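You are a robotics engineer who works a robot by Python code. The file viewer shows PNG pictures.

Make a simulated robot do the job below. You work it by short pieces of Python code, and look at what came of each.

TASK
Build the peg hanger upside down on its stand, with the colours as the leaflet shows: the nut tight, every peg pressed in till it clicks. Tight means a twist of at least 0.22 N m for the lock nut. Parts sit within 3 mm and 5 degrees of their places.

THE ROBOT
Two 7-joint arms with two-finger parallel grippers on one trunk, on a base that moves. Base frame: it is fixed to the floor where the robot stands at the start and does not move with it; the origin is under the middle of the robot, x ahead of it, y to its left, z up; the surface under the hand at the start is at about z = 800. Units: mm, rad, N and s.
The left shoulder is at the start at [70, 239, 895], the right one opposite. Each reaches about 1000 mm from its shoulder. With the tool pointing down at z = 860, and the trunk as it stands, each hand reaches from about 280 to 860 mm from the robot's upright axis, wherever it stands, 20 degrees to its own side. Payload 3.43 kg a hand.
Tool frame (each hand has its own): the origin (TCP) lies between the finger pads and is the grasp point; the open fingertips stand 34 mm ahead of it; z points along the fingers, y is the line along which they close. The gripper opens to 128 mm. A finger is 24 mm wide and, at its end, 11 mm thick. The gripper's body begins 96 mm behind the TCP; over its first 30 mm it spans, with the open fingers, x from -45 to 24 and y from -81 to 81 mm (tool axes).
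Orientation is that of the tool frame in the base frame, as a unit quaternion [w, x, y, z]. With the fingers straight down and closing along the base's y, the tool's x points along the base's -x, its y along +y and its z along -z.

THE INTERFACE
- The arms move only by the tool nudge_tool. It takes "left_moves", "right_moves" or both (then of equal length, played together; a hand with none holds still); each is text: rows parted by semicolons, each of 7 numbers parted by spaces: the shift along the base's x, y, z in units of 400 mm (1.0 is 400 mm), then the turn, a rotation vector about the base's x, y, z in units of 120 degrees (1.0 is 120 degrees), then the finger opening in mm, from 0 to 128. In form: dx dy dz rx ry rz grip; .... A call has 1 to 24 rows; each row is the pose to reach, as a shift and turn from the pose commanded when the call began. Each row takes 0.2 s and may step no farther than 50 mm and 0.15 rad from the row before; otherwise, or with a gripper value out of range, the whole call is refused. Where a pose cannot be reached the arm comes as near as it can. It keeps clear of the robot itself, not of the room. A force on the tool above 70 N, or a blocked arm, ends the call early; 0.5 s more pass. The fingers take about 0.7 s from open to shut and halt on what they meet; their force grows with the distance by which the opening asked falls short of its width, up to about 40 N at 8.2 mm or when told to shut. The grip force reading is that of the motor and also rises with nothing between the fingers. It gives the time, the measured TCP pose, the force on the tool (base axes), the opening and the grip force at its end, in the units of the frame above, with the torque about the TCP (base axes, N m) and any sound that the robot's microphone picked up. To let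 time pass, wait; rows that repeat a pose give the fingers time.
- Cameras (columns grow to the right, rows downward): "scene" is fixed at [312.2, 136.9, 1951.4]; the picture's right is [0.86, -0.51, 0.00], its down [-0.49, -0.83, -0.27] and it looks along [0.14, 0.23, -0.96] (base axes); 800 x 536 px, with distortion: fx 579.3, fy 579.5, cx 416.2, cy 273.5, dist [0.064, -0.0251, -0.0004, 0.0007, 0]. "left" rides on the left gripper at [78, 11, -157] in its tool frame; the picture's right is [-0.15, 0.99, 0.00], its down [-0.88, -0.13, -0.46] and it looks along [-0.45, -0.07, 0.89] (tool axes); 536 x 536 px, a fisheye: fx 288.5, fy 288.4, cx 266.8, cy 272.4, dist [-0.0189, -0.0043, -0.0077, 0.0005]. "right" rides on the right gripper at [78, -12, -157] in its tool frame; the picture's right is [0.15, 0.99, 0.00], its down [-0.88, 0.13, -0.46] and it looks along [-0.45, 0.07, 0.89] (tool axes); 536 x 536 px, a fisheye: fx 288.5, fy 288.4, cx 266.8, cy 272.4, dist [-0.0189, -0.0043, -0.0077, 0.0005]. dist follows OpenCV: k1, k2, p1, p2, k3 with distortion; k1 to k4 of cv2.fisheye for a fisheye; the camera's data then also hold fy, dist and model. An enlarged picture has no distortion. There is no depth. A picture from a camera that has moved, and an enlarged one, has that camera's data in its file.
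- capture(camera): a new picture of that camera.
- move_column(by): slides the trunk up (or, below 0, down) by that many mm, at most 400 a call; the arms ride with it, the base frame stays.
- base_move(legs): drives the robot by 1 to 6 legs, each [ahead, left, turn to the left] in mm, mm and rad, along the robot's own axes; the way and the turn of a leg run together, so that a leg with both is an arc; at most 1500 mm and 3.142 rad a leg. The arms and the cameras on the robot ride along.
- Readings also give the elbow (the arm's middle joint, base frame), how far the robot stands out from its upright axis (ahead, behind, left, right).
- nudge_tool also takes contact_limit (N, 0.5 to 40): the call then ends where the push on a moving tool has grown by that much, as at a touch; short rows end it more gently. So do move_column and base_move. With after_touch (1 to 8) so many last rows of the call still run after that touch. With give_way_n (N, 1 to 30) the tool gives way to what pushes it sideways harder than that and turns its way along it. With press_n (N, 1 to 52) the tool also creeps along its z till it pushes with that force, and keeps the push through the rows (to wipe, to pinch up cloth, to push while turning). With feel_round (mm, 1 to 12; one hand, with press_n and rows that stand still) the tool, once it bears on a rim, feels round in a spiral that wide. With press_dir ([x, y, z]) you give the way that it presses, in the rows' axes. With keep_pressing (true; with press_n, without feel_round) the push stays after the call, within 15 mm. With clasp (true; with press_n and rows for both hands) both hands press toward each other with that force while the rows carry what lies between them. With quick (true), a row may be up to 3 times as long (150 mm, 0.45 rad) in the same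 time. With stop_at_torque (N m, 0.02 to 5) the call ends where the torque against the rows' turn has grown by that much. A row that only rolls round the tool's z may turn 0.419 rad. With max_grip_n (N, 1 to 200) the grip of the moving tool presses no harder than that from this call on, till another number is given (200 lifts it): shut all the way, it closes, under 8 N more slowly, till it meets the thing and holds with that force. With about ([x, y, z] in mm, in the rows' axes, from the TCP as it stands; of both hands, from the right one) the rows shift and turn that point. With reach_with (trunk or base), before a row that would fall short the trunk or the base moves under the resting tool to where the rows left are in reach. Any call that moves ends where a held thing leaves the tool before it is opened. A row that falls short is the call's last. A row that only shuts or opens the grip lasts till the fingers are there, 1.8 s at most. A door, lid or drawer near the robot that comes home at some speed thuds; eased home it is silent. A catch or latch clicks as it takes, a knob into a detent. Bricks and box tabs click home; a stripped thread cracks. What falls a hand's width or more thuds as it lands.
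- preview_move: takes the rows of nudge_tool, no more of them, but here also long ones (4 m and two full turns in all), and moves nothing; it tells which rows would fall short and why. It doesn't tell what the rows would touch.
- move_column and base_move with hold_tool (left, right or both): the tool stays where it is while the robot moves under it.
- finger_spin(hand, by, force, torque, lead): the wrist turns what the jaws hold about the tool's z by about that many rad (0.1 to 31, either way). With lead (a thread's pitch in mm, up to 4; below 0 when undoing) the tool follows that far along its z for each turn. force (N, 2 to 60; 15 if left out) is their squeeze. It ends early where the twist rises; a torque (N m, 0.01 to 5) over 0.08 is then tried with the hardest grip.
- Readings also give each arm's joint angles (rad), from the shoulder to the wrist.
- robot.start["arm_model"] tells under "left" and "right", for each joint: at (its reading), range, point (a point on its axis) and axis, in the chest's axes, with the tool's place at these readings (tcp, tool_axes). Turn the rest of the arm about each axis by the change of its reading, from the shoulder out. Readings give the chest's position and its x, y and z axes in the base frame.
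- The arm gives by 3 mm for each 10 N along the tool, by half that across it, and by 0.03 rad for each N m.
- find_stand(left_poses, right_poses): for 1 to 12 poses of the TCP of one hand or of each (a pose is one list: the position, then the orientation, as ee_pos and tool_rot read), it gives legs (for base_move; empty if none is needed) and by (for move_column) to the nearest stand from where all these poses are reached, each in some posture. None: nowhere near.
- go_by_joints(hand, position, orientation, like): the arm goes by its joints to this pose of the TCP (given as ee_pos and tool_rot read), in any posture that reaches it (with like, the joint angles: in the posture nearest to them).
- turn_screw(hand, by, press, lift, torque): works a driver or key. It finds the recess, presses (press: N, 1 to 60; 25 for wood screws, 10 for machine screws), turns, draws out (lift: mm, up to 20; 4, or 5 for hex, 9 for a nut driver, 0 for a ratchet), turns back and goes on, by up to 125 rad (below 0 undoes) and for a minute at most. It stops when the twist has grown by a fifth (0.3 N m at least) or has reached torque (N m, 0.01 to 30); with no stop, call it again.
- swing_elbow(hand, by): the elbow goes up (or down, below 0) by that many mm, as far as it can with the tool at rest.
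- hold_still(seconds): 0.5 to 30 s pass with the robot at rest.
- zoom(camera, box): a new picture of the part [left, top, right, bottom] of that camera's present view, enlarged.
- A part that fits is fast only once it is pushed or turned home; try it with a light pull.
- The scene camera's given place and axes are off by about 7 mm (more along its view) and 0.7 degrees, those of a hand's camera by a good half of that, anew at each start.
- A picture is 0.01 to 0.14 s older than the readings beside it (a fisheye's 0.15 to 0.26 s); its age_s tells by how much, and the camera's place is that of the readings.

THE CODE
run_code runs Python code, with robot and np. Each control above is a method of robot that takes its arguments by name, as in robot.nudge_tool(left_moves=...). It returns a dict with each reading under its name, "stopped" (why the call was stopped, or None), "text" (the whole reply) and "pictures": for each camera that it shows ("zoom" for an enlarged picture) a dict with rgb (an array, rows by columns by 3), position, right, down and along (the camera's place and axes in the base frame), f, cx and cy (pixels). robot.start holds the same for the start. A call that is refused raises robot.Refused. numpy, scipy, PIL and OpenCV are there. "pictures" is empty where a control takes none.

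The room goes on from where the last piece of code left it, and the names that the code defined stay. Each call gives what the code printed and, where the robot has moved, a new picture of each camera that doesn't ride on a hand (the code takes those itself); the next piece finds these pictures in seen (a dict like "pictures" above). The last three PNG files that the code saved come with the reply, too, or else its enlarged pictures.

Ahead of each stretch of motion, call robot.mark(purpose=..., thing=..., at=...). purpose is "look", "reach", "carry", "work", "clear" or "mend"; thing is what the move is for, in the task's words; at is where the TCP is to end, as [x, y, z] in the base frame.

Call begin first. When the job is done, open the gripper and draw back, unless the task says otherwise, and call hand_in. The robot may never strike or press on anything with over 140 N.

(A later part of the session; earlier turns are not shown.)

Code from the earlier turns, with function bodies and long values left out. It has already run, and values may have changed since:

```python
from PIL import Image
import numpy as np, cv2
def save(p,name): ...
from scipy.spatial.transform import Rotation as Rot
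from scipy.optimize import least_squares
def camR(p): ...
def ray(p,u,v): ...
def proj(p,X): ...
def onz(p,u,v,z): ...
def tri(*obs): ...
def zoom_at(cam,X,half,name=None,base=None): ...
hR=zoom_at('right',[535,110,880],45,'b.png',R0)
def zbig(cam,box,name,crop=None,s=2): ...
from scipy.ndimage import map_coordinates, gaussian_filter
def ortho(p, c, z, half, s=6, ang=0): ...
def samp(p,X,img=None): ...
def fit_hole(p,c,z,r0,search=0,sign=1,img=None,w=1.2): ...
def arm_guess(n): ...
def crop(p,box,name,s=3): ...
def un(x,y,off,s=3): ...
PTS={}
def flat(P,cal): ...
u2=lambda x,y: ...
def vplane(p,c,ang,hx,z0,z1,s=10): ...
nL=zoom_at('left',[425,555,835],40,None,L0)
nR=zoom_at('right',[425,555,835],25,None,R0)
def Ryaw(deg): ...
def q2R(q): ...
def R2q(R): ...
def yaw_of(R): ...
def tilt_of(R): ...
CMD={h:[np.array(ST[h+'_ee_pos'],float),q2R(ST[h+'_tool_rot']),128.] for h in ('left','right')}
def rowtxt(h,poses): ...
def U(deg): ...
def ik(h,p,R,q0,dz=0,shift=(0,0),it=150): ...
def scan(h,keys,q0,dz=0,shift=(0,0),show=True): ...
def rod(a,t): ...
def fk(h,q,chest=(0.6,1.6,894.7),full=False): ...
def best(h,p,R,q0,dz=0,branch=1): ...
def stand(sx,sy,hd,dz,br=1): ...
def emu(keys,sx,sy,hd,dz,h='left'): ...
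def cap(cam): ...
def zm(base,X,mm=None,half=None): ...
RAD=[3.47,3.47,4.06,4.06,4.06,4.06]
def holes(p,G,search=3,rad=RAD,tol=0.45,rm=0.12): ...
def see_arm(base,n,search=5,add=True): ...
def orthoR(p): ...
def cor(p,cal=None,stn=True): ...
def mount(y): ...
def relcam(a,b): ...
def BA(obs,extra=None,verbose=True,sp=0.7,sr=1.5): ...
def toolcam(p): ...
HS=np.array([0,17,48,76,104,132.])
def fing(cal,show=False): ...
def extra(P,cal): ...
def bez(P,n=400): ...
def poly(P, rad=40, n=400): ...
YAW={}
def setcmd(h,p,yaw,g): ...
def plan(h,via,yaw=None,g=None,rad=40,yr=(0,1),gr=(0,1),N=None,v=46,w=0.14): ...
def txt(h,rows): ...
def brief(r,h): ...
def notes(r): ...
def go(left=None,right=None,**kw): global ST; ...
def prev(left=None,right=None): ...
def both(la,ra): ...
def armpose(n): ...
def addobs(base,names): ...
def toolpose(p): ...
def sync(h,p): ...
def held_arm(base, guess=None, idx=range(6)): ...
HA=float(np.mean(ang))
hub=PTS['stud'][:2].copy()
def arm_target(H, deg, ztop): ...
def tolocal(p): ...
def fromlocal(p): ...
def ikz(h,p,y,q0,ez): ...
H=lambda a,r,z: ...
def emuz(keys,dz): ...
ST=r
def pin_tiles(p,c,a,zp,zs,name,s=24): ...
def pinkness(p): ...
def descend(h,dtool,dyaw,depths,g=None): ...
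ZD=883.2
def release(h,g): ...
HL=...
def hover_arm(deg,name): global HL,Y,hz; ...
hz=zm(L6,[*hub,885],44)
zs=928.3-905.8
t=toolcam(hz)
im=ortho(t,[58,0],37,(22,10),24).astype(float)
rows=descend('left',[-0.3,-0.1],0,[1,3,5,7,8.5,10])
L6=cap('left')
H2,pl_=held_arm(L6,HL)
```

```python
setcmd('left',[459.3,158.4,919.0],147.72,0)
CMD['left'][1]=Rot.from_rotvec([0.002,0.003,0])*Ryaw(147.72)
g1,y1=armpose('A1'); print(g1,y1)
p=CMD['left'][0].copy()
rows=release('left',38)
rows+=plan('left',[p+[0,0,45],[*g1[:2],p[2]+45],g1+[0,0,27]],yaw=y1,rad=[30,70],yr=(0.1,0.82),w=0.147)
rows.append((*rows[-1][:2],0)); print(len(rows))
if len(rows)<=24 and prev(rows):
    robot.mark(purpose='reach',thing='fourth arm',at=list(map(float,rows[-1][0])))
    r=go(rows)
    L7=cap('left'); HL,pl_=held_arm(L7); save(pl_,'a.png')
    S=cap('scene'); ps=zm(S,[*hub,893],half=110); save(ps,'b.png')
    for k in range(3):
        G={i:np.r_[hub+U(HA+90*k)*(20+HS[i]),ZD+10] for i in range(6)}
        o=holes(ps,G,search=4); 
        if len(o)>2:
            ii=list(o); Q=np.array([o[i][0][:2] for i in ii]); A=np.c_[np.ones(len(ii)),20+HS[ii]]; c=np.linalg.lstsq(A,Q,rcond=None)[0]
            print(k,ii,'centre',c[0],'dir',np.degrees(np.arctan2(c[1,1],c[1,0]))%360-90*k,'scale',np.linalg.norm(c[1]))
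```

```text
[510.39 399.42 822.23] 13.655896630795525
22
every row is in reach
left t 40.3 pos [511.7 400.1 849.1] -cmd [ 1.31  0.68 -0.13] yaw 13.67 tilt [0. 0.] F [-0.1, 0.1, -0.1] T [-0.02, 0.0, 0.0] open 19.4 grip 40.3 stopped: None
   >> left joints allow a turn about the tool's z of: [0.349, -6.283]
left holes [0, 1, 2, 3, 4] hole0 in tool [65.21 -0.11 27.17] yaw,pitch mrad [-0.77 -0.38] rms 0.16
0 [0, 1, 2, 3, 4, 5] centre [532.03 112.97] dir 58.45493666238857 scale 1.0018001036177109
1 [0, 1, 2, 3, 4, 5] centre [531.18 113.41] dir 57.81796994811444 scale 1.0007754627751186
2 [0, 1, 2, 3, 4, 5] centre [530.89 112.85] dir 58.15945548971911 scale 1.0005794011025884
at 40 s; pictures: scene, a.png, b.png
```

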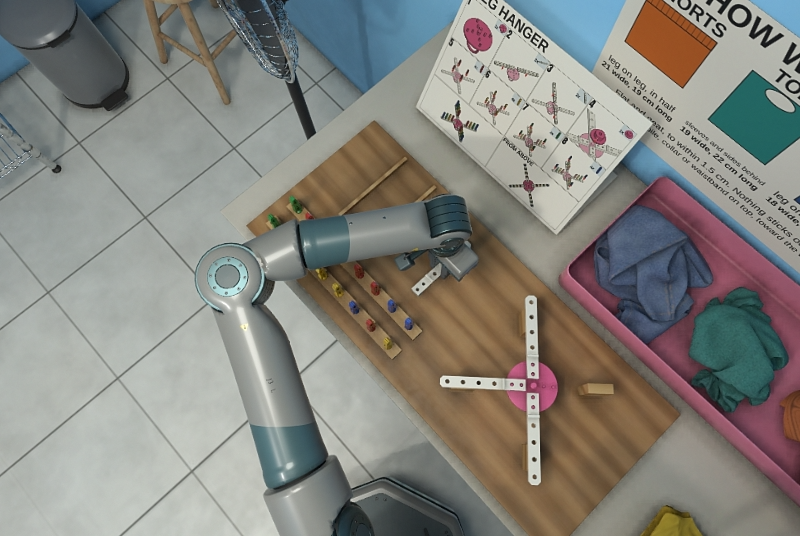

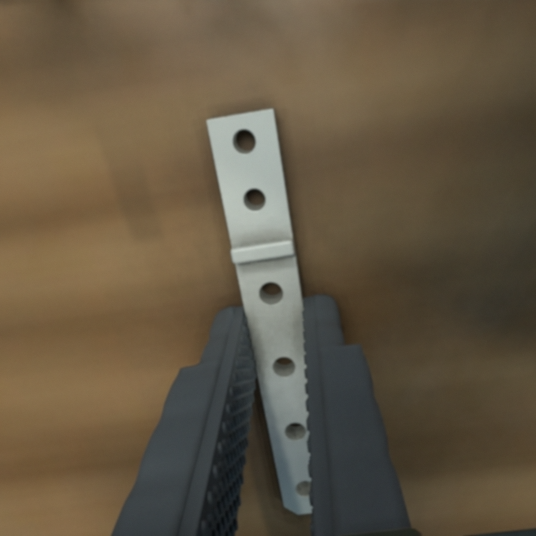

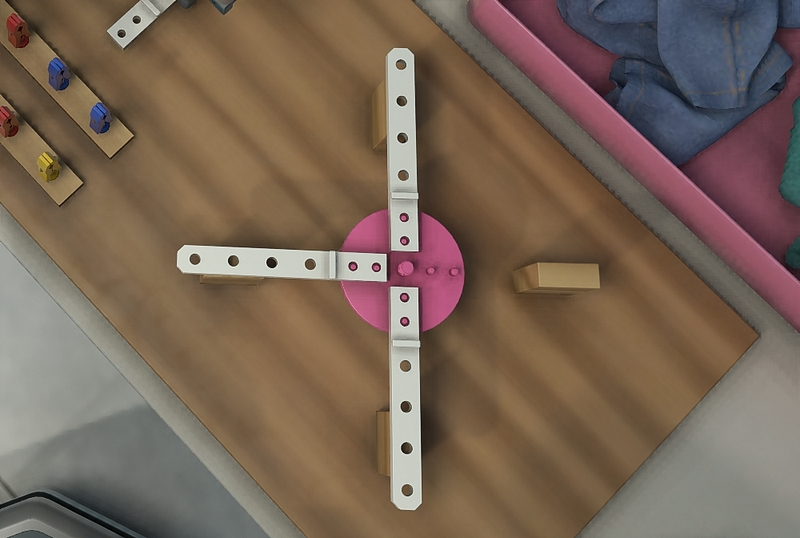

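```python
HA=58.1; hub=np.array([531.2,113.0])
hover_arm(HA-90,'fourth arm')
```

```text
every row is in reach
left t 43.5 pos [602.3  68.1 933.4] -cmd [-1.27  0.08 -0.97] yaw -31.80 tilt [-2.  7.] F [0.0, -0.3, 0.2] T [0.03, 0.03, -0.01] open 19.1 grip 39.9 stopped: None
   >> left joints allow a turn about the tool's z of: [0.349, -5.934]
left holes [0, 1, 2, 3, 4] hole0 in tool [65.36 -0.26 27.08] yaw,pitch mrad [-1.77 -0.87] rms 0.44
stud [84.08  1.6  28.57] 4.005233798806715 0.05750037759403475
at 43 s; pictures: scene, a.png, b.png
```

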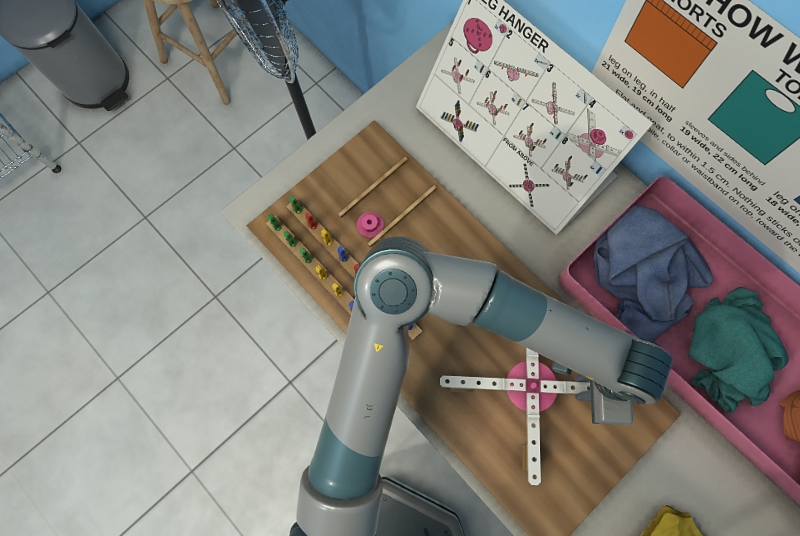

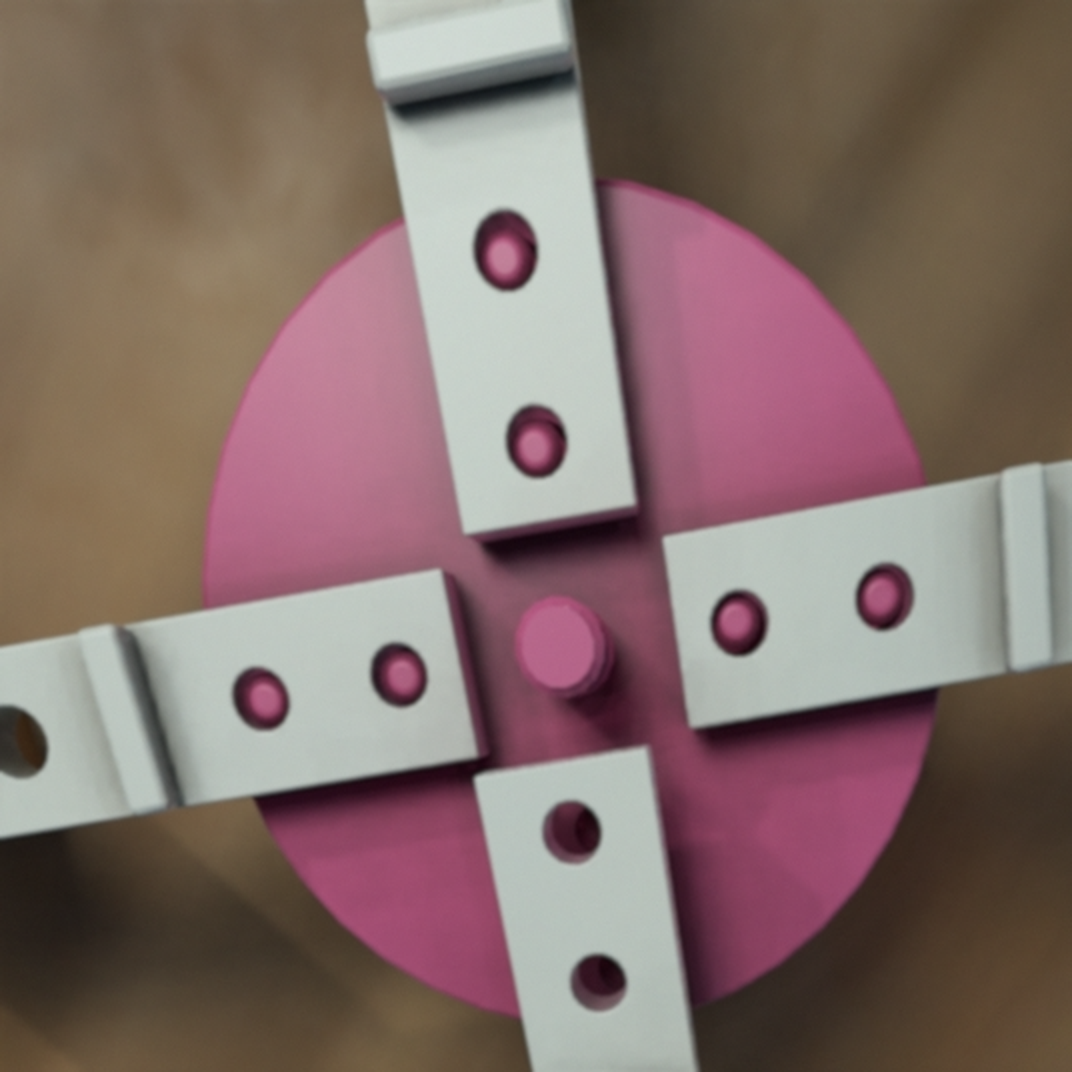

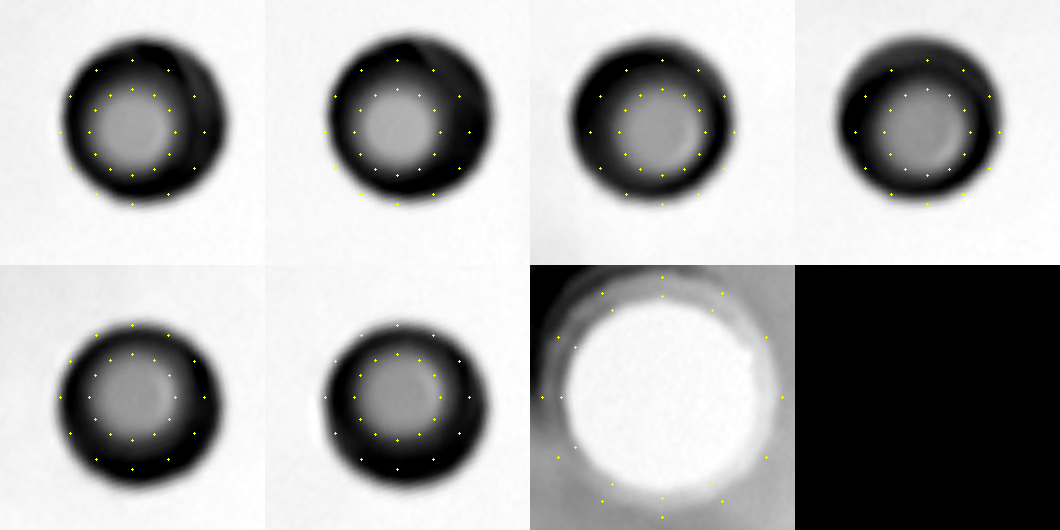

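```python
rows=descend('left',[-1.26,1.49],-0.37,[1,2.5,5,8,11,13,14.5,15.5])
robot.mark(purpose='carry',thing='fourth arm',at=list(map(float,rows[-2][0])))
r=go(rows,None,contact_limit=8)
L6=cap('left'); H2,pl_=held_arm(L6,HL); print(toolpose(L6)[0],yaw_of(toolpose(L6)[1])); save(pl_,'a.png')
```

```text
left t 46.0 pos [605.5  68.7 920.9] -cmd [0. 0. 0.] yaw -32.27 tilt [-3.  5.] F [-2.8, 1.2, 0.4] T [-0.02, -0.02, 0.04] open 19.1 grip 40.0 stopped: stopped in row 8 (left hand): the force on the tool changed by as much as was asked; the commanded pose now lies on the row's line, as far along as the tool got
   >> left joints allow a turn about the tool's z of: [0.349, -5.934]
   >> stopped in row 8 (left hand): the force on the tool changed by as much as was asked; the commanded pose now lies on the row's line, as far along as the tool got
left holes [0, 1, 2, 3, 4] hole0 in tool [65.37 -0.22 27.18] yaw,pitch mrad [-1.1 -2.2] rms 0.36
[605.5   69.33 920.99] -32.23682282097423
at 46 s; pictures: scene, a.png
```

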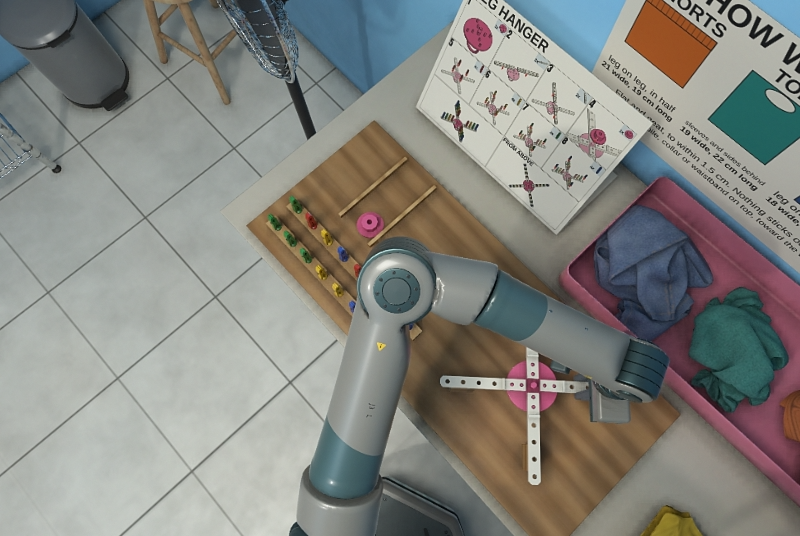

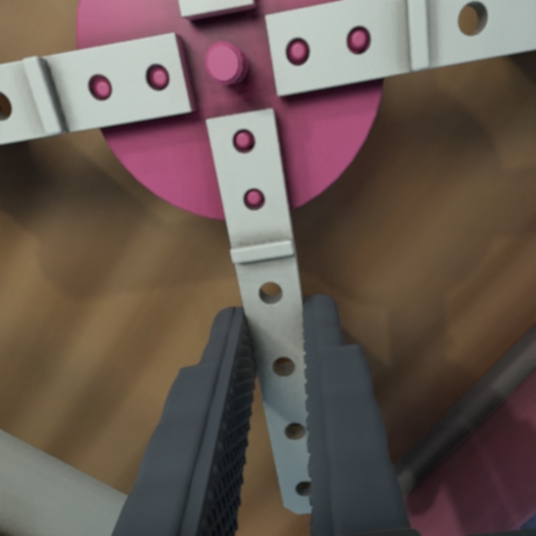

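```python
S=cap('scene'); pn=zm(S,PTS['nut'],half=40); cn=cor(pn)
Yn,rr,rms=fit_hole(cn,PTS['nut'],832.6,5.2,search=3); print(Yn,rr,rms)
im=ortho(cn,Yn,832.6,50,10); Image.fromarray(np.clip(im*1.4,0,255).astype(np.uint8)).save('a.png')
# radial outline of the knob's top in the first right-camera and left-camera views
for p in (pn,nL,nR):
    c=cor(p); g=gaussian_filter(p['rgb'].astype(float).mean(2),0.6); Y0=fit_hole(c,Yn,832.6,5.2,search=3,img=g)[0]
    best_=[]
    for a0 in np.arange(0,36,1.):
        for af in np.arange(15,19,0.25):
            th=np.radians(a0+36*np.arange(10))[:,None]; tt=np.linspace(-4,4,7)[None]
            def ring(d): 
                X=np.c_[(Y0[0]+d*np.cos(th)-tt*np.sin(th)).ravel(),(Y0[1]+d*np.sin(th)+tt*np.cos(th)).ravel(),np.full(70,832.6)]; return samp(c,X,g)
            best_.append((np.mean(ring(af-.3)-ring(af+.3)),a0,af))
    print(p['cam'],Y0,max(best_))
print('rail top',tri((cor(nL),*u2(203,484)),(cor(nR),*u2(218,424))),'flange',tri((cor(nL),*u2(512,398)),(cor(nR),*u2(420,423))))
pk=zm(S,[320,520,870],half=75); save(pk,'b.png')
```

```text
[432.67 555.14 832.6 ] 5.385614762997869 0.028829662082934304
scene [432.67 555.14 832.6 ] (np.float64(30.2863841255095), np.float64(26.0), np.float64(16.0))
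left [432.4 555.1 832.6] (np.float64(16.487788512264785), np.float64(26.0), np.float64(16.0))
right [432.73 555.16 832.6 ] (np.float64(13.628899305740568), np.float64(26.0), np.float64(16.25))
rail top (array([408.93, 511.94, 823.29]), [0.1, 0.1]) flange (array([407.51, 561.6 , 806.39]), [0.3, 0.3])
at 46 s; pictures: a.png, b.png
```

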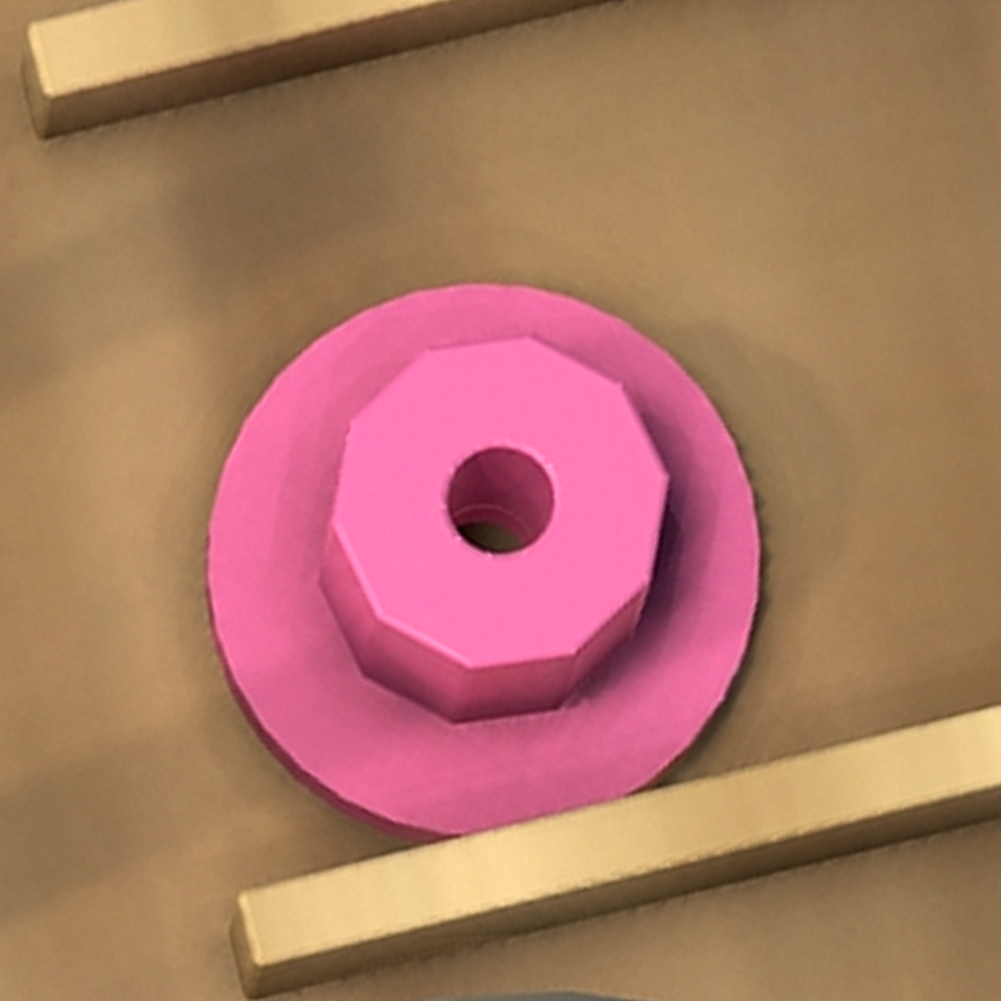

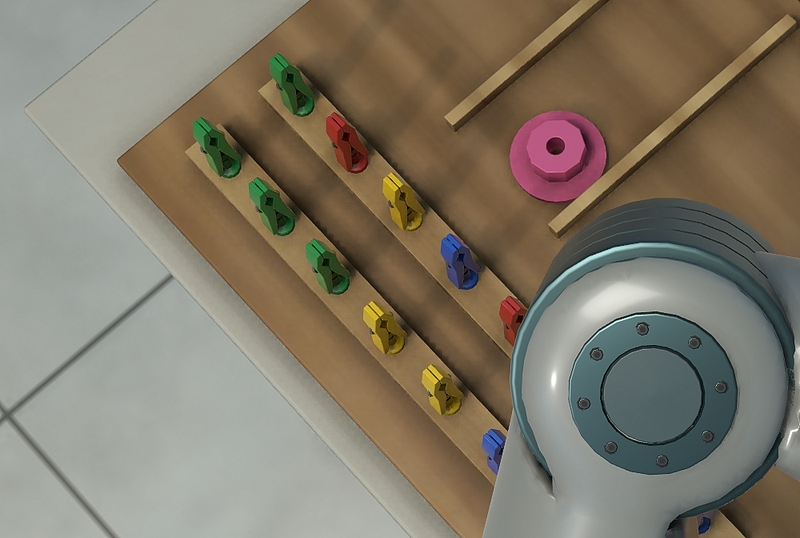

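```python
Rb=cap('right'); save(Rb,'a.png')
pz=zm(Rb,[*hub,898],half=20); print(pz['f']); 
Image.fromarray(np.clip(pz['rgb']*2.0,0,255).astype(np.uint8)).resize((1072,1072),Image.LANCZOS).save('b.png')
c=cor(hR); d=hub-c['position'][:2]; a=np.arctan2(d[1],d[0])
im=vplane(c,hub-5*d/np.linalg.norm(d),a+np.pi/2,9,878,912,25); Image.fromarray(np.clip(im*2.2,0,255).astype(np.uint8)).save('c.png')
```

```text
1412.6
at 46 s; pictures: a.png, b.png, c.png
```

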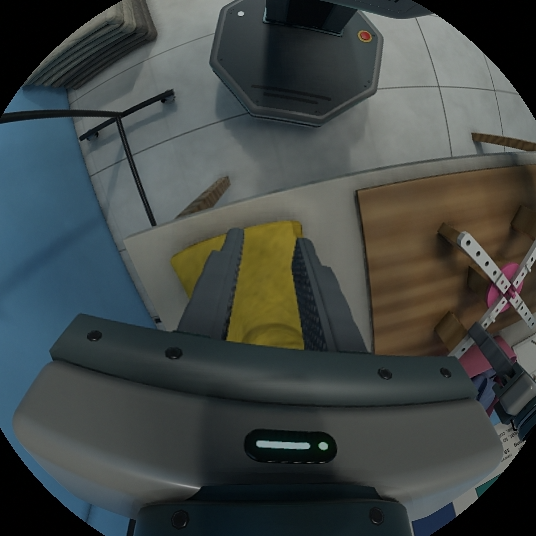

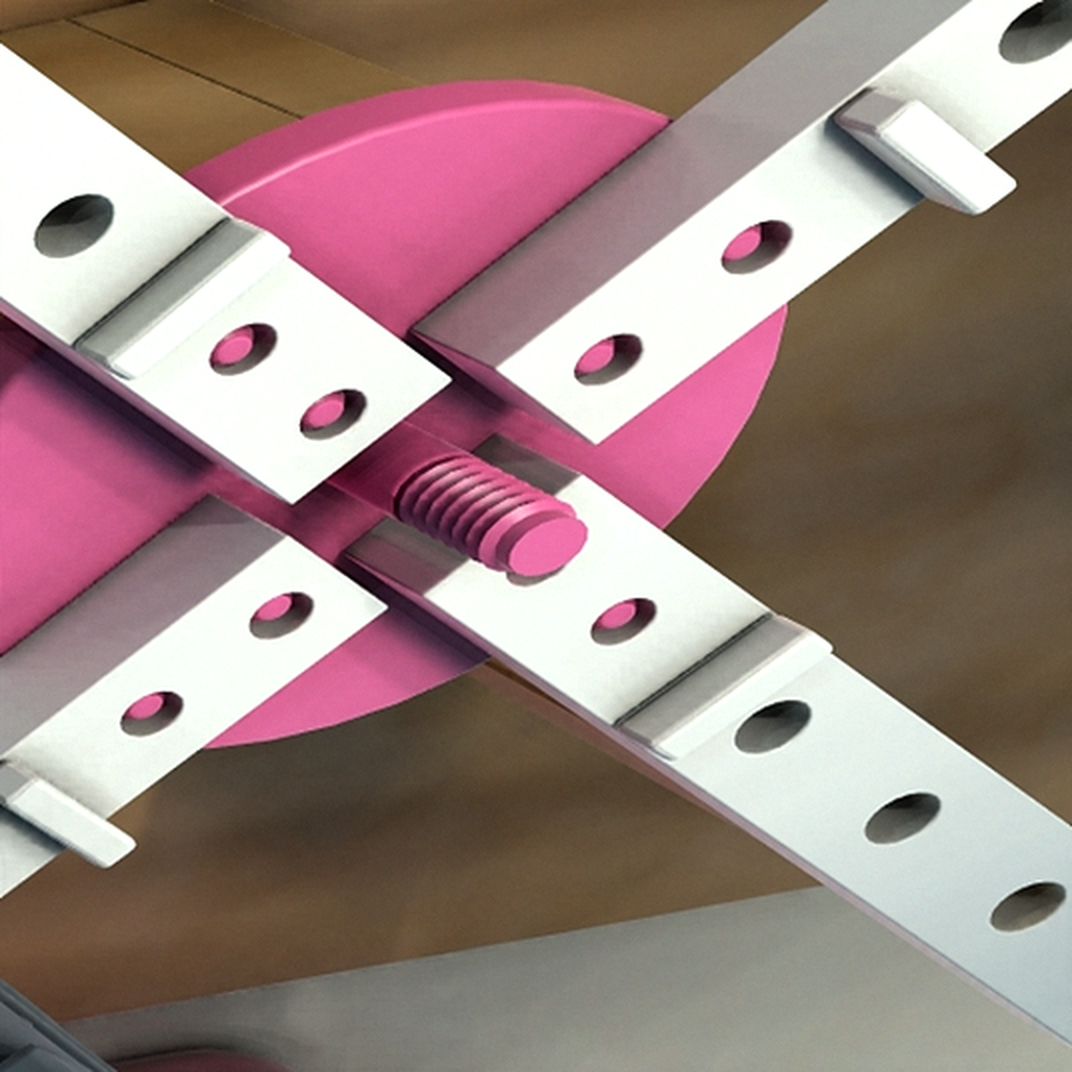

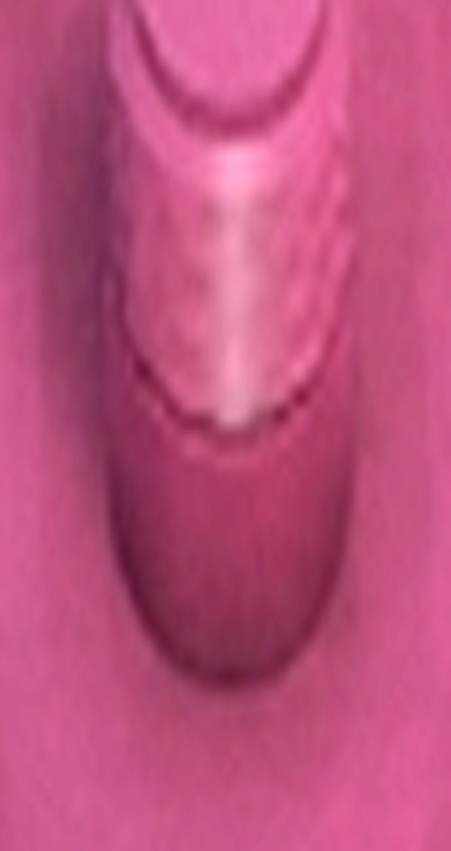

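```python
c=cor(pz); d=hub-c['position'][:2]; d/=np.linalg.norm(d)
zs=np.arange(890,908,0.05); prof=samp(c,np.c_[np.tile(hub-4.8*d,(len(zs),1)),zs],pz['rgb'].astype(float).mean(2))
from scipy.signal import find_peaks
print('ridges at z',zs[find_peaks(-gaussian_filter(prof,3),prominence=2)[0]])
NUT=np.array([432.6,555.1,832.4])
setcmd('left',[604.4,67.9,920.6],-32.25,0); CMD['left'][1]=Rot.from_rotvec([-0.002,0.004,0])*Ryaw(-32.25)
p=CMD['left'][0].copy()
rows=release('left',38)
rows+=plan('left',[p+[0,0,50],[*NUT[:2],p[2]+50],NUT+[0,0,55]],yaw=116,g=48,rad=[35,70],yr=(0.05,0.9),w=0.147)
print(len(rows))
if len(rows)<=24 and prev(rows):
    robot.mark(purpose='reach',thing='lock nut',at=list(map(float,NUT+[0,0,21])))
    r=go(rows)
    B=cap('left'); t=toolcam(B); u,v=proj(t,[0,0,55])[0]
    pn=robot.zoom(camera='left',box=[int(u-50),int(v-50),int(u+50),int(v+50)])['pictures']['zoom']; pn['cam']='left'; pn['st']=B['st']
    print(fit_hole(toolcam(pn),[0,0],55,5.3,search=4)); save(pn,'a.png'); save(B,'b.png'); print(toolpose(B)[0])
```

```text
ridges at z [894.65 896.2  897.7  899.2  900.7  902.25 903.7  906.55]
23
every row is in reach
left t 51.1 pos [433.7 556.6 887.3] -cmd [ 1.1  1.5 -0.1] yaw 116.09 tilt [-8.  5.] F [-0.5, 0.1, -0.2] T [0.02, -0.05, -0.03] open 47.2 grip 0.0 stopped: None
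   >> left joints allow a turn about the tool's z of: [1.745, -5.236]
(array([ 1.9 ,  2.17, 55.  ]), np.float64(5.492008657330711), np.float64(0.1600410023078988))
[434.46 558.88 887.67]
at 51 s; pictures: scene, a.png, b.png
```

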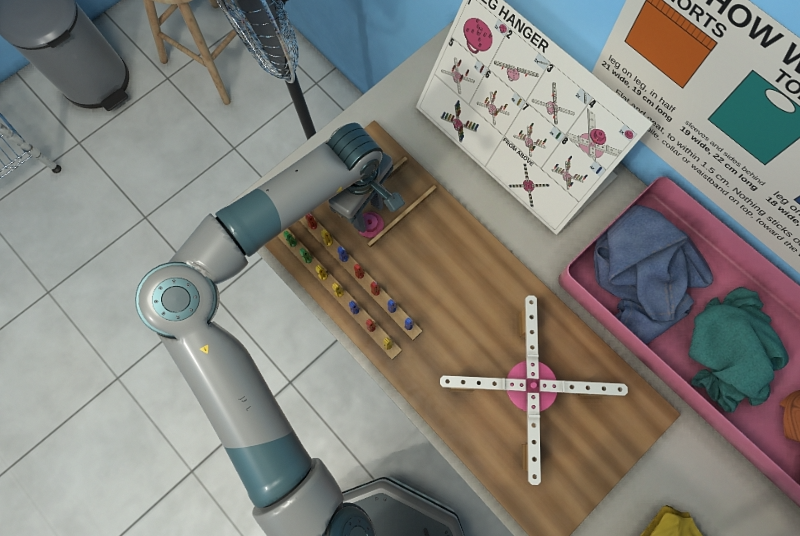

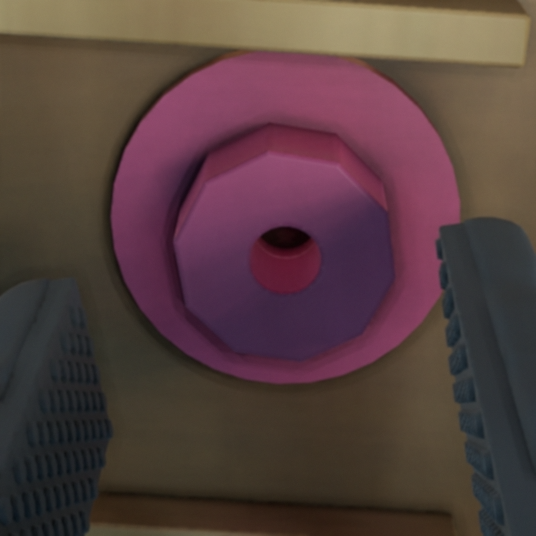

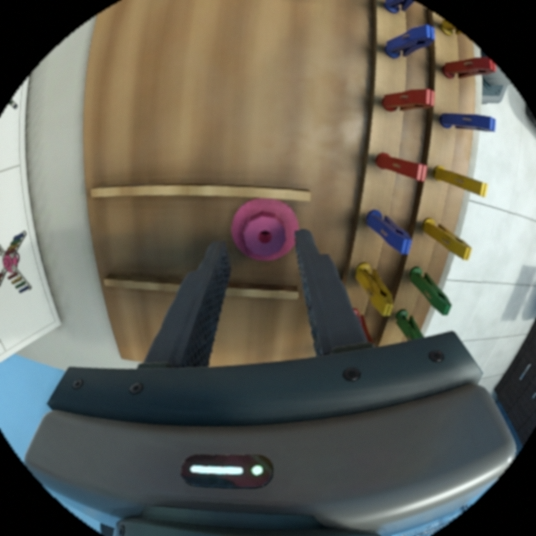

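```python
def nut_overlay(p,c,z,name,s=14,a0=0):
    t=toolcam(p); im=ortho(t,c,z,32,s).astype(float); im=np.clip(im*1.6,0,255).astype(np.uint8).copy(); m=im.shape[0]//2
    for th in range(0,360,15): cv2.circle(im,(int(round(m+5.35*s*np.cos(np.radians(th)))),int(round(m+5.35*s*np.sin(np.radians(th))))),1,(255,255,0),-1)
    for th in range(0,360,36): cv2.circle(im,(int(round(m+17*s*np.cos(np.radians(th+a0)))),int(round(m-17*s*np.sin(np.radians(th+a0))))),3,(255,255,0),1)
    Image.fromarray(im).save(name)
def sat(p):
    f=p['rgb'].astype(float); return gaussian_filter((f[...,0]-f[...,2])/(f.sum(2)+10)*300,0.7)
print(fit_hole(toolcam(pn),[1.9,2.1],55.1,5.35,search=1,sign=-1,img=sat(pn),w=0.7))
print(fit_hole(toolcam(pn),[1.9,2.1],71.1,28,search=2,sign=-1,img=pinkness(pn),w=1.0))
nut_overlay(pn,[1.9,2.1],55.1,'a.png')
```

```text
(array([ 2.01,  2.16, 55.1 ]), np.float64(5.219005572770559), np.float64(0.053041883005515086))
(array([ 2.06,  1.9 , 71.1 ]), np.float64(27.66388252915432), np.float64(0.2335441849246759))
at 51 s; pictures: a.png
```

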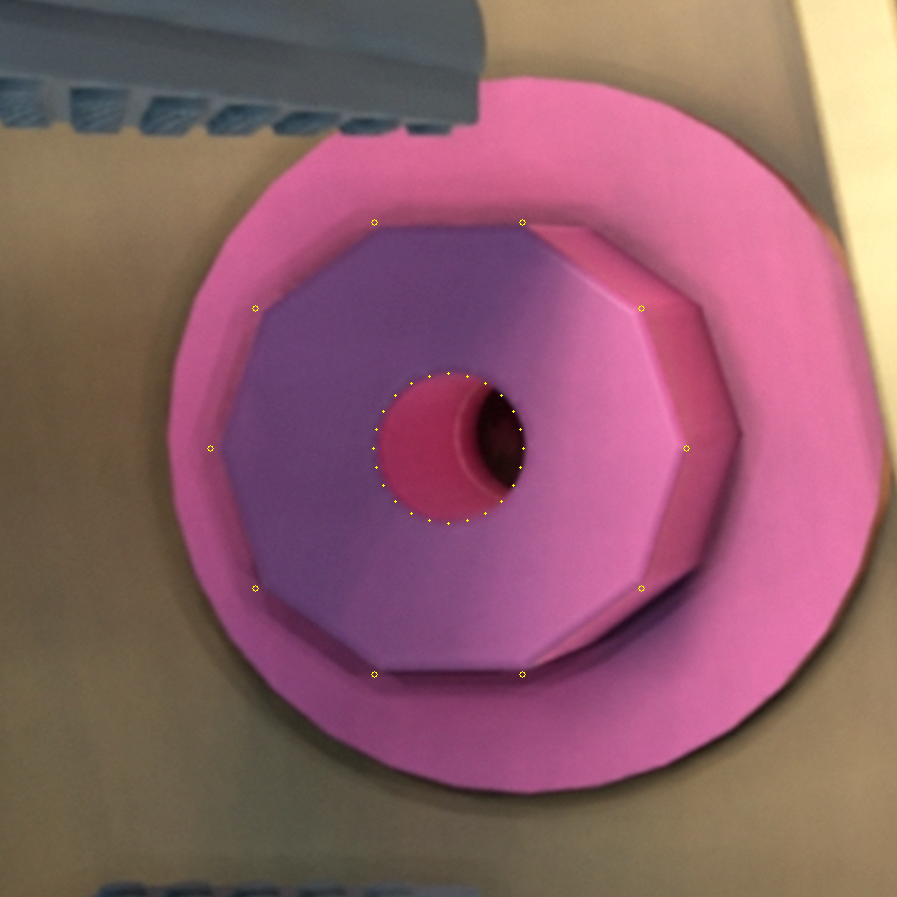

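```python
def meanR(B,h='left'):
    return Rot.concatenate([toolpose(B)[1],q2R(ST[h+'_tool_rot'])]).mean()
def anchor(B,Xw,Xt,h='left'):
    R=meanR(B,h); y=yaw_of(R); y+=360*round((YAW[h]-y)/360); CMD[h]=[np.array(Xw)-R.apply(Xt),R,CMD[h][2]]; YAW[h]=y
anchor(B,NUT,[2.05,2.15,55.1]); print(CMD['left'][0])
rows=plan('left',[NUT+[0,0,21]],yaw=116,g=42,v=22); rows.append((*rows[-1][:2],0))
r=go(rows)
def tzoom(B,Xt,half):
    u,v=proj(toolcam(B),Xt)[0]; p=robot.zoom(camera=B['cam'],box=[int(u-half),int(v-half),int(u+half),int(v+half)])['pictures']['zoom']; p['cam']=B['cam']; p['st']=B['st']; return p
B=cap('left'); pn=tzoom(B,[0,0,21],55)
print(fit_hole(toolcam(pn),[0,0],21,5.3,search=2,sign=-1,img=sat(pn),w=0.7)); nut_overlay(pn,[0,0],21,'a.png')
```

```text
[433.86 558.3  887.47]
left t 52.8 pos [432.7 552.8 852.7] -cmd [ 0.1 -2.3 -0.7] yaw 115.99 tilt [ 9. -1.] F [0.5, -0.7, 0.4] T [0.0, -0.01, -0.01] open 32.8 grip 40.3 stopped: None
   >> left joints allow a turn about the tool's z of: [1.745, -5.411]
(array([-2.46, -0.22, 21.  ]), np.float64(5.424576482513456), np.float64(0.0837302206955701))
at 53 s; pictures: scene, a.png
```

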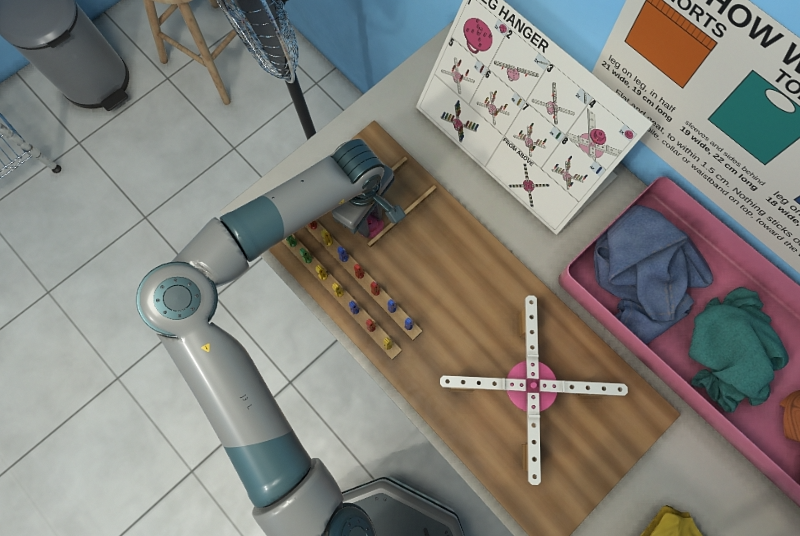

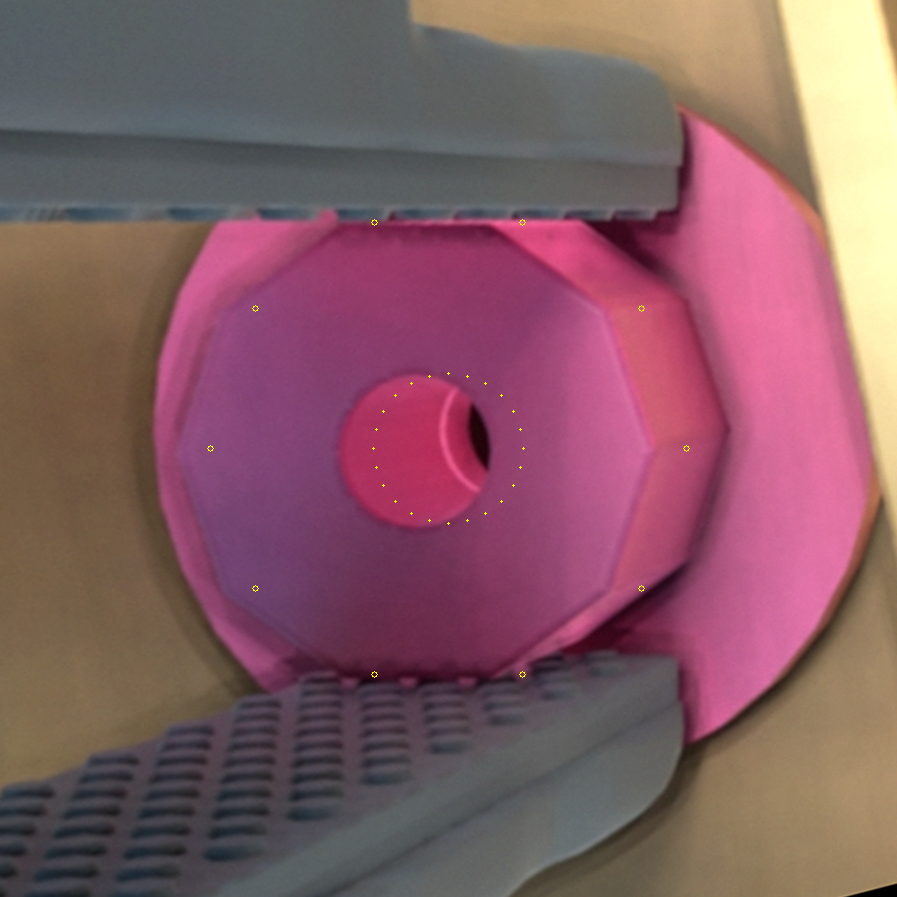

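```python
B2=cap('left'); pn2=tzoom(B2,[0,0,21],55)
print(B['position'],B2['position'],B['age_s'],B2['age_s']); print(tilt_of(toolpose(B)[1]),tilt_of(toolpose(B2)[1]),toolpose(B2)[0])
print(fit_hole(toolcam(pn2),[0,0],21,5.3,search=2,sign=-1,img=sat(pn2),w=0.7))
print(ST['text'])
```

```text
[ 456.1  478.9 1009.4] [ 456.1  478.9 1009.4] 0.226 0.226
[ 7.48 -2.23] [ 7.48 -2.23] [432.6  555.22 852.61]
(array([-2.46, -0.22, 21.  ]), np.float64(5.42482796318177), np.float64(0.08703168249751515))
t: 52.8
left_ee_pos: [432.7, 552.8, 852.7]
left_tool_rot: [-0.004, 0.848, -0.53, -0.002]
left_force: [0.5, -0.7, 0.4]
left_wrist_torque: [0.0, -0.01, -0.01]
left_opening: 32.8
left_finger_force: 40.3
left_joint angles: [0.661, 2.019, -0.887, 1.59, -1.229, 1.396, -1.269]
left_elbow: [102.3, 465.9, 1136.4]
right_ee_pos: [421.5, -269.7, 1021.0]
right_tool_rot: [-0.001, 0.09, 0.996, -0.002]
right_force: [0.1, -0.1, 0.5]
right_wrist_torque: [-0.05, 0.0, -0.04]
right_opening: 36.1
right_finger_force: 0.1
right_joint angles: [2.028, 0.372, -1.342, 1.96, -1.021, 1.752, -1.449]
right_elbow: [370.3, -598.8, 1182.9]
left joints allow a turn about the tool's z of: [1.745, -5.411]
trunk travel left (down, up): [-475.0, 465.0]
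robot x, y, heading: [4.3, -161.7, -0.17]
stands out: [519.0, 299.0, 834.0, 432.0]
chest position: [9.5, -158.6, 994.8]
chest axes: [[0.9847, -0.1743, -0.0025], [0.1743, 0.9847, -0.0021], [0.0028, 0.0017, 1.0]]
at 53 s; pictures: 201_zoom.png
```

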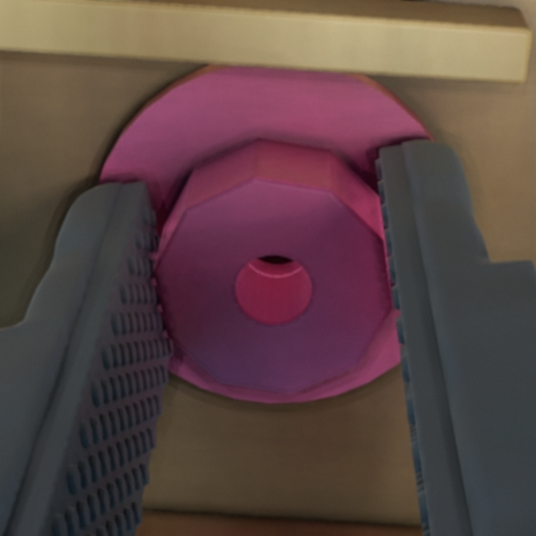

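```python
ZA=ZD+10
MAP={}
def map_hanger(show=True,skip=()):
    global hub
    S=cap('scene'); out={}
    for k in range(4):
        G={i:MAP.get((k,i),np.r_[hub+U(HA+90*k)*(20+HS[i]),ZA]) for i in range(6) if (k,i) not in skip}
        ps=zm(S,np.r_[hub+U(HA+90*k)*86,ZA],half=46); o=holes(ps,G,search=4)
        if len(o)>=2:
            ii=list(o); Q=np.array([o[i][0][:2] for i in ii]); A=np.c_[np.ones(len(ii)),20+HS[ii]]; c=np.linalg.lstsq(A,Q,rcond=None)[0]
            d=c[1]/np.linalg.norm(c[1]); c0=(Q-np.outer(20+HS[ii],d)).mean(0)
            for i in range(6): MAP[(k,i)]=np.r_[c0+d*(20+HS[i]),ZA]
            if show: print(k,ii,'centre',c0,'dir %.2f'%(np.degrees(np.arctan2(d[1],d[0]))%360),'scale %.4f'%np.linalg.norm(c[1]),'res %.2f'%np.abs(Q-A@c).max())
        else: print(k,'not seen')
    return S
S=map_hanger()
ps=zm(S,[*hub,900],half=45); Ys,rr,rms=fit_hole(cor(ps),hub,906.2,3.9,search=2,sign=-1,w=0.5); print('stud',Ys,rr,rms)
im=ortho(cor(ps),Ys,906.2,10,30); cv2.circle(im,(300,300),int(rr*30),(255,255,0),1); Image.fromarray(im).save('a.png')
Rb=cap('right'); pz=zm(Rb,[*hub,898],half=20); print(fit_hole(cor(pz),hub,906.2,3.9,search=3,sign=-1,w=0.5))
```

```text
0 [0, 1, 2, 3, 4, 5] centre [532.06 113.01] dir 58.37 scale 1.0017 res 0.02
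1 [0, 1, 2, 3, 4, 5] centre [531.47 113.17] dir 147.82 scale 1.0003 res 0.02
2 [0, 1, 2, 3, 4, 5] centre [531.81 112.64] dir 237.86 scale 1.0011 res 0.03
3 [0, 1, 2, 3, 4, 5] centre [532.57 113.45] dir 327.90 scale 1.0005 res 0.02
stud [531.88 113.07 906.2 ] 3.9916260569423283 0.06319919541162586
(array([528.37, 115.76, 906.2 ]), np.float64(3.8604312338179603), np.float64(0.20066267623791587))
at 53 s; pictures: a.png
```

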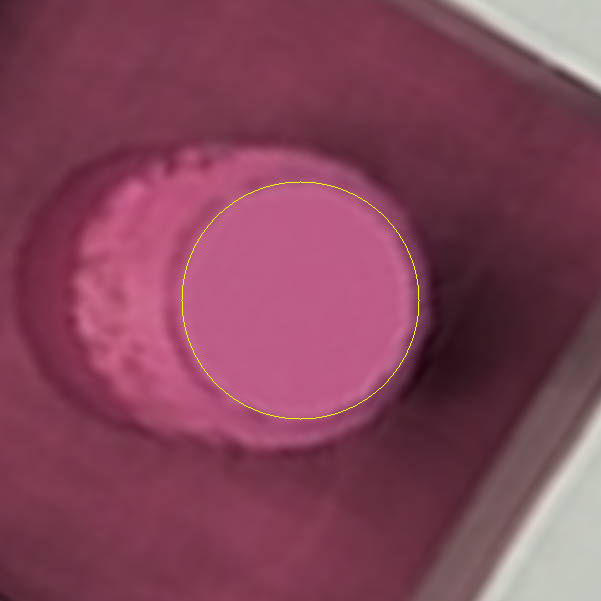

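```python
hub=np.array([531.9,113.07]); NT=np.array([-2.2,-0.2,20.3])
anchor(B2,NUT,NT); print(CMD['left'][0])
p=CMD['left'][0].copy(); yn=205
TN=np.r_[hub,906.2+4+20.2]-Ryaw(yn).apply(NT)
rows=plan('left',[p+[0,1,30],[*p[:2]+[8,-20],985],[*TN[:2],985],TN],yaw=yn,rad=[15,60,30],yr=(0.15,0.9))
print(len(rows),TN)
if prev(rows):
    robot.mark(purpose='carry',thing='lock nut',at=list(map(float,TN)))
    r=go(rows)
    import time
    Ba=cap('left'); time.sleep(0.8); B=cap('left'); print(Ba['position'],B['position'],tilt_of(toolpose(Ba)[1]),tilt_of(toolpose(B)[1])); save(B,'a.png')
```

```text
[433.35 552.87 852.68]
16 [533.98 113.82 950.7 ]
every row is in reach
left t 57.1 pos [535.4 114.5 951.1] -cmd [1.42 0.68 0.4 ] yaw -155.04 tilt [-0.  2.] F [0.6, -0.4, -0.6] T [0.0, -0.03, 0.01] open 32.8 grip 40.0 stopped: None
   >> left joints allow a turn about the tool's z of: [4.538, -1.92]
[ 610.4  137.5 1106.8] [ 610.4  137.5 1106.8] [-2.46  2.96] [-2.46  2.96]
at 57 s; pictures: scene, a.png
```

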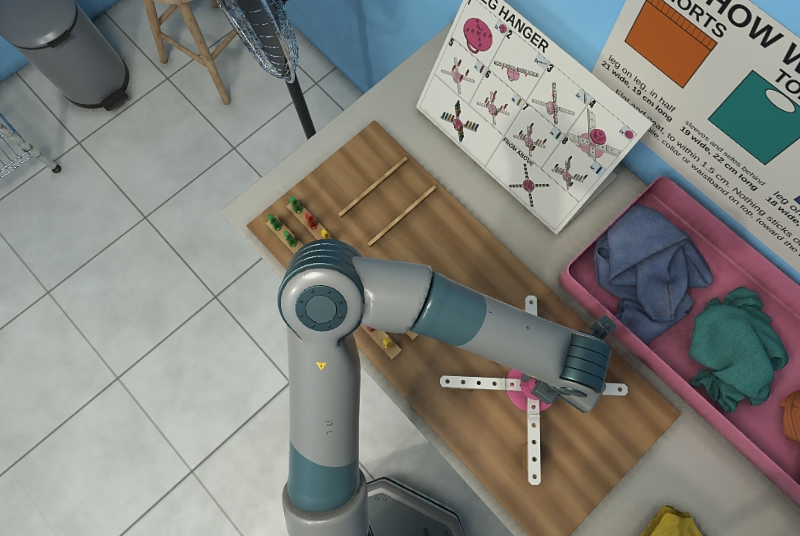

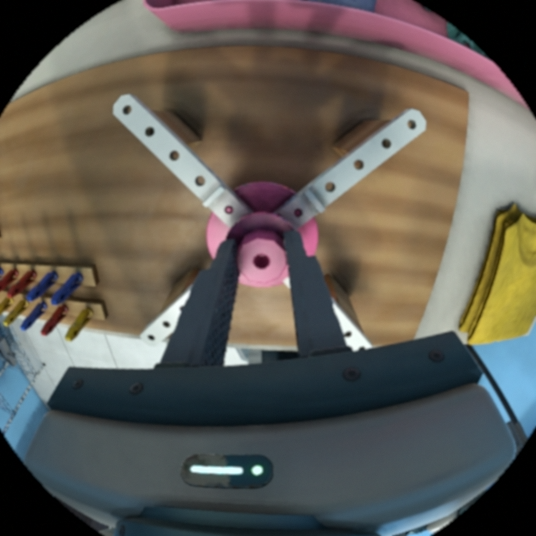

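```python
def locate(B,groups,search=3.5,show=True,pr=4.0):
    # tool pose in the map's frame from holes; groups: lists of MAP keys, one enlarged picture each
    h=B['cam']; P0,R0_=toolpose(B); Rm=meanR(B,h); obs=[]
    for keys in groups:
        Xs=np.array([MAP[k] for k in keys]); c=Xs.mean(0); ext=np.linalg.norm(Xs-c,axis=1).max()+12
        p=zm(B,c,ext); o=holes(p,{k:MAP[k] for k in keys},search=search,rad={k:RAD[k[1]] for k in keys})
        obs+=[(toolcam(p),k,o[k][1]) for k in o]
    def res(q):
        R=Rot.from_rotvec(q[3:]/1000)*Rm; P=P0+q[:3]
        e=[(proj(t,R.inv().apply(MAP[k]-P))[0]-uv)/(t['f']/800*0.3) for t,k,uv in obs]
        return np.r_[np.concatenate(e),q[:3]/[3,3,2],q[3:]/[pr,pr,pr]]
    f=least_squares(res,np.zeros(6),loss='soft_l1',f_scale=1.5); q=f.x
    P,R=P0+q[:3],Rot.from_rotvec(q[3:]/1000)*Rm
    if show: print('holes',[k for _,k,_ in obs],'rms %.2f'%np.sqrt((f.fun[:-6]**2).mean()),'tcp',P,'vs cmd',P-CMD[h][0],'yaw %.2f'%yaw_of(R),'tilt',tilt_of(R).round(1))
    return P,R,len(obs)
P,R,n=locate(B,[[(0,i) for i in range(1,6)],[(3,i) for i in range(1,6)],[(1,4),(1,5)]])
pn=tzoom(B,[0,0,21],55); Yn=fit_hole(toolcam(pn),NT,20.3,5.3,search=2,sign=-1,img=sat(pn),w=0.7); print(Yn)
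print('nut bottom centre',P+R.apply(Yn[0]+[0,0,20.2]),'stud',hub); save(pn,'a.png')
```

```text
holes [(0, 1), (0, 2), (0, 3), (0, 4), (0, 5), (3, 1), (3, 2), (3, 3), (3, 4), (3, 5), (1, 4), (1, 5)] rms 0.52 tcp [535.86 113.61 950.13] vs cmd [ 1.88 -0.2  -0.57] yaw -155.04 tilt [-1.4  2.8]
(array([-2.02, -0.13, 20.3 ]), np.float64(5.604046419644251), np.float64(0.20320608558022754))
nut bottom centre [533.86 112.82 909.64] stud [531.9  113.07]
at 57 s; pictures: a.png
```

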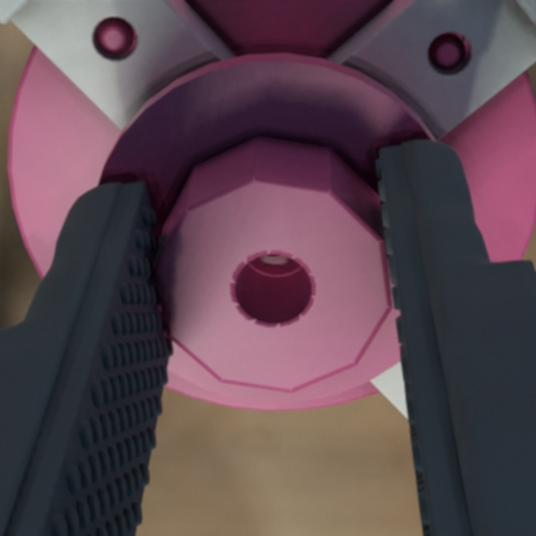

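```python
CMD['left']=[P.copy(),Ryaw(204.96),0]; YAW['left']=204.96
rows=[(P+[-1.85,0.25,-k],204.96,0) for k in (0.7,2,4,6,8,10,12,14)]
robot.mark(purpose='carry',thing='lock nut',at=list(map(float,rows[3][0])))
r=go(rows,None,contact_limit=4)
time.sleep(0.5); B=cap('left')
P,R,n=locate(B,[[(0,i) for i in range(1,6)],[(3,i) for i in range(1,6)],[(1,4),(1,5)]])
print('nut bottom centre',P+R.apply(NT+[0,0,20.2]),'stud',hub)
Rb=cap('right'); pz=zm(Rb,[*hub,905],half=25); Image.fromarray(np.clip(pz['rgb']*1.6,0,255).astype(np.uint8)).save('a.png')
```

```text
left t 59.4 pos [532.5 114.1 939.6] -cmd [0. 0. 0.] yaw -155.04 tilt [2. 2.] F [0.8, -0.9, 1.1] T [0.04, -0.02, 0.01] open 32.8 grip 39.8 stopped: stopped in row 8 (left hand): the force on the tool changed by as much as was asked; the commanded pose now lies on the row's line, as far along as the tool got
   >> left joints allow a turn about the tool's z of: [4.538, -1.92]
   >> stopped in row 8 (left hand): the force on the tool changed by as much as was asked; the commanded pose now lies on the row's line, as far along as the tool got
holes [(0, 1), (0, 2), (0, 3), (0, 4), (0, 5), (3, 2), (3, 3), (3, 4), (3, 5), (1, 4), (1, 5)] rms 5.04 tcp [533.02 113.31 940.15] vs cmd [ 0.52 -0.79  0.55] yaw -154.86 tilt [-1.6 -1.2]
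nut bottom centre [530.99 112.5  899.65] stud [531.9  113.07]
at 59 s; pictures: scene, a.png
```

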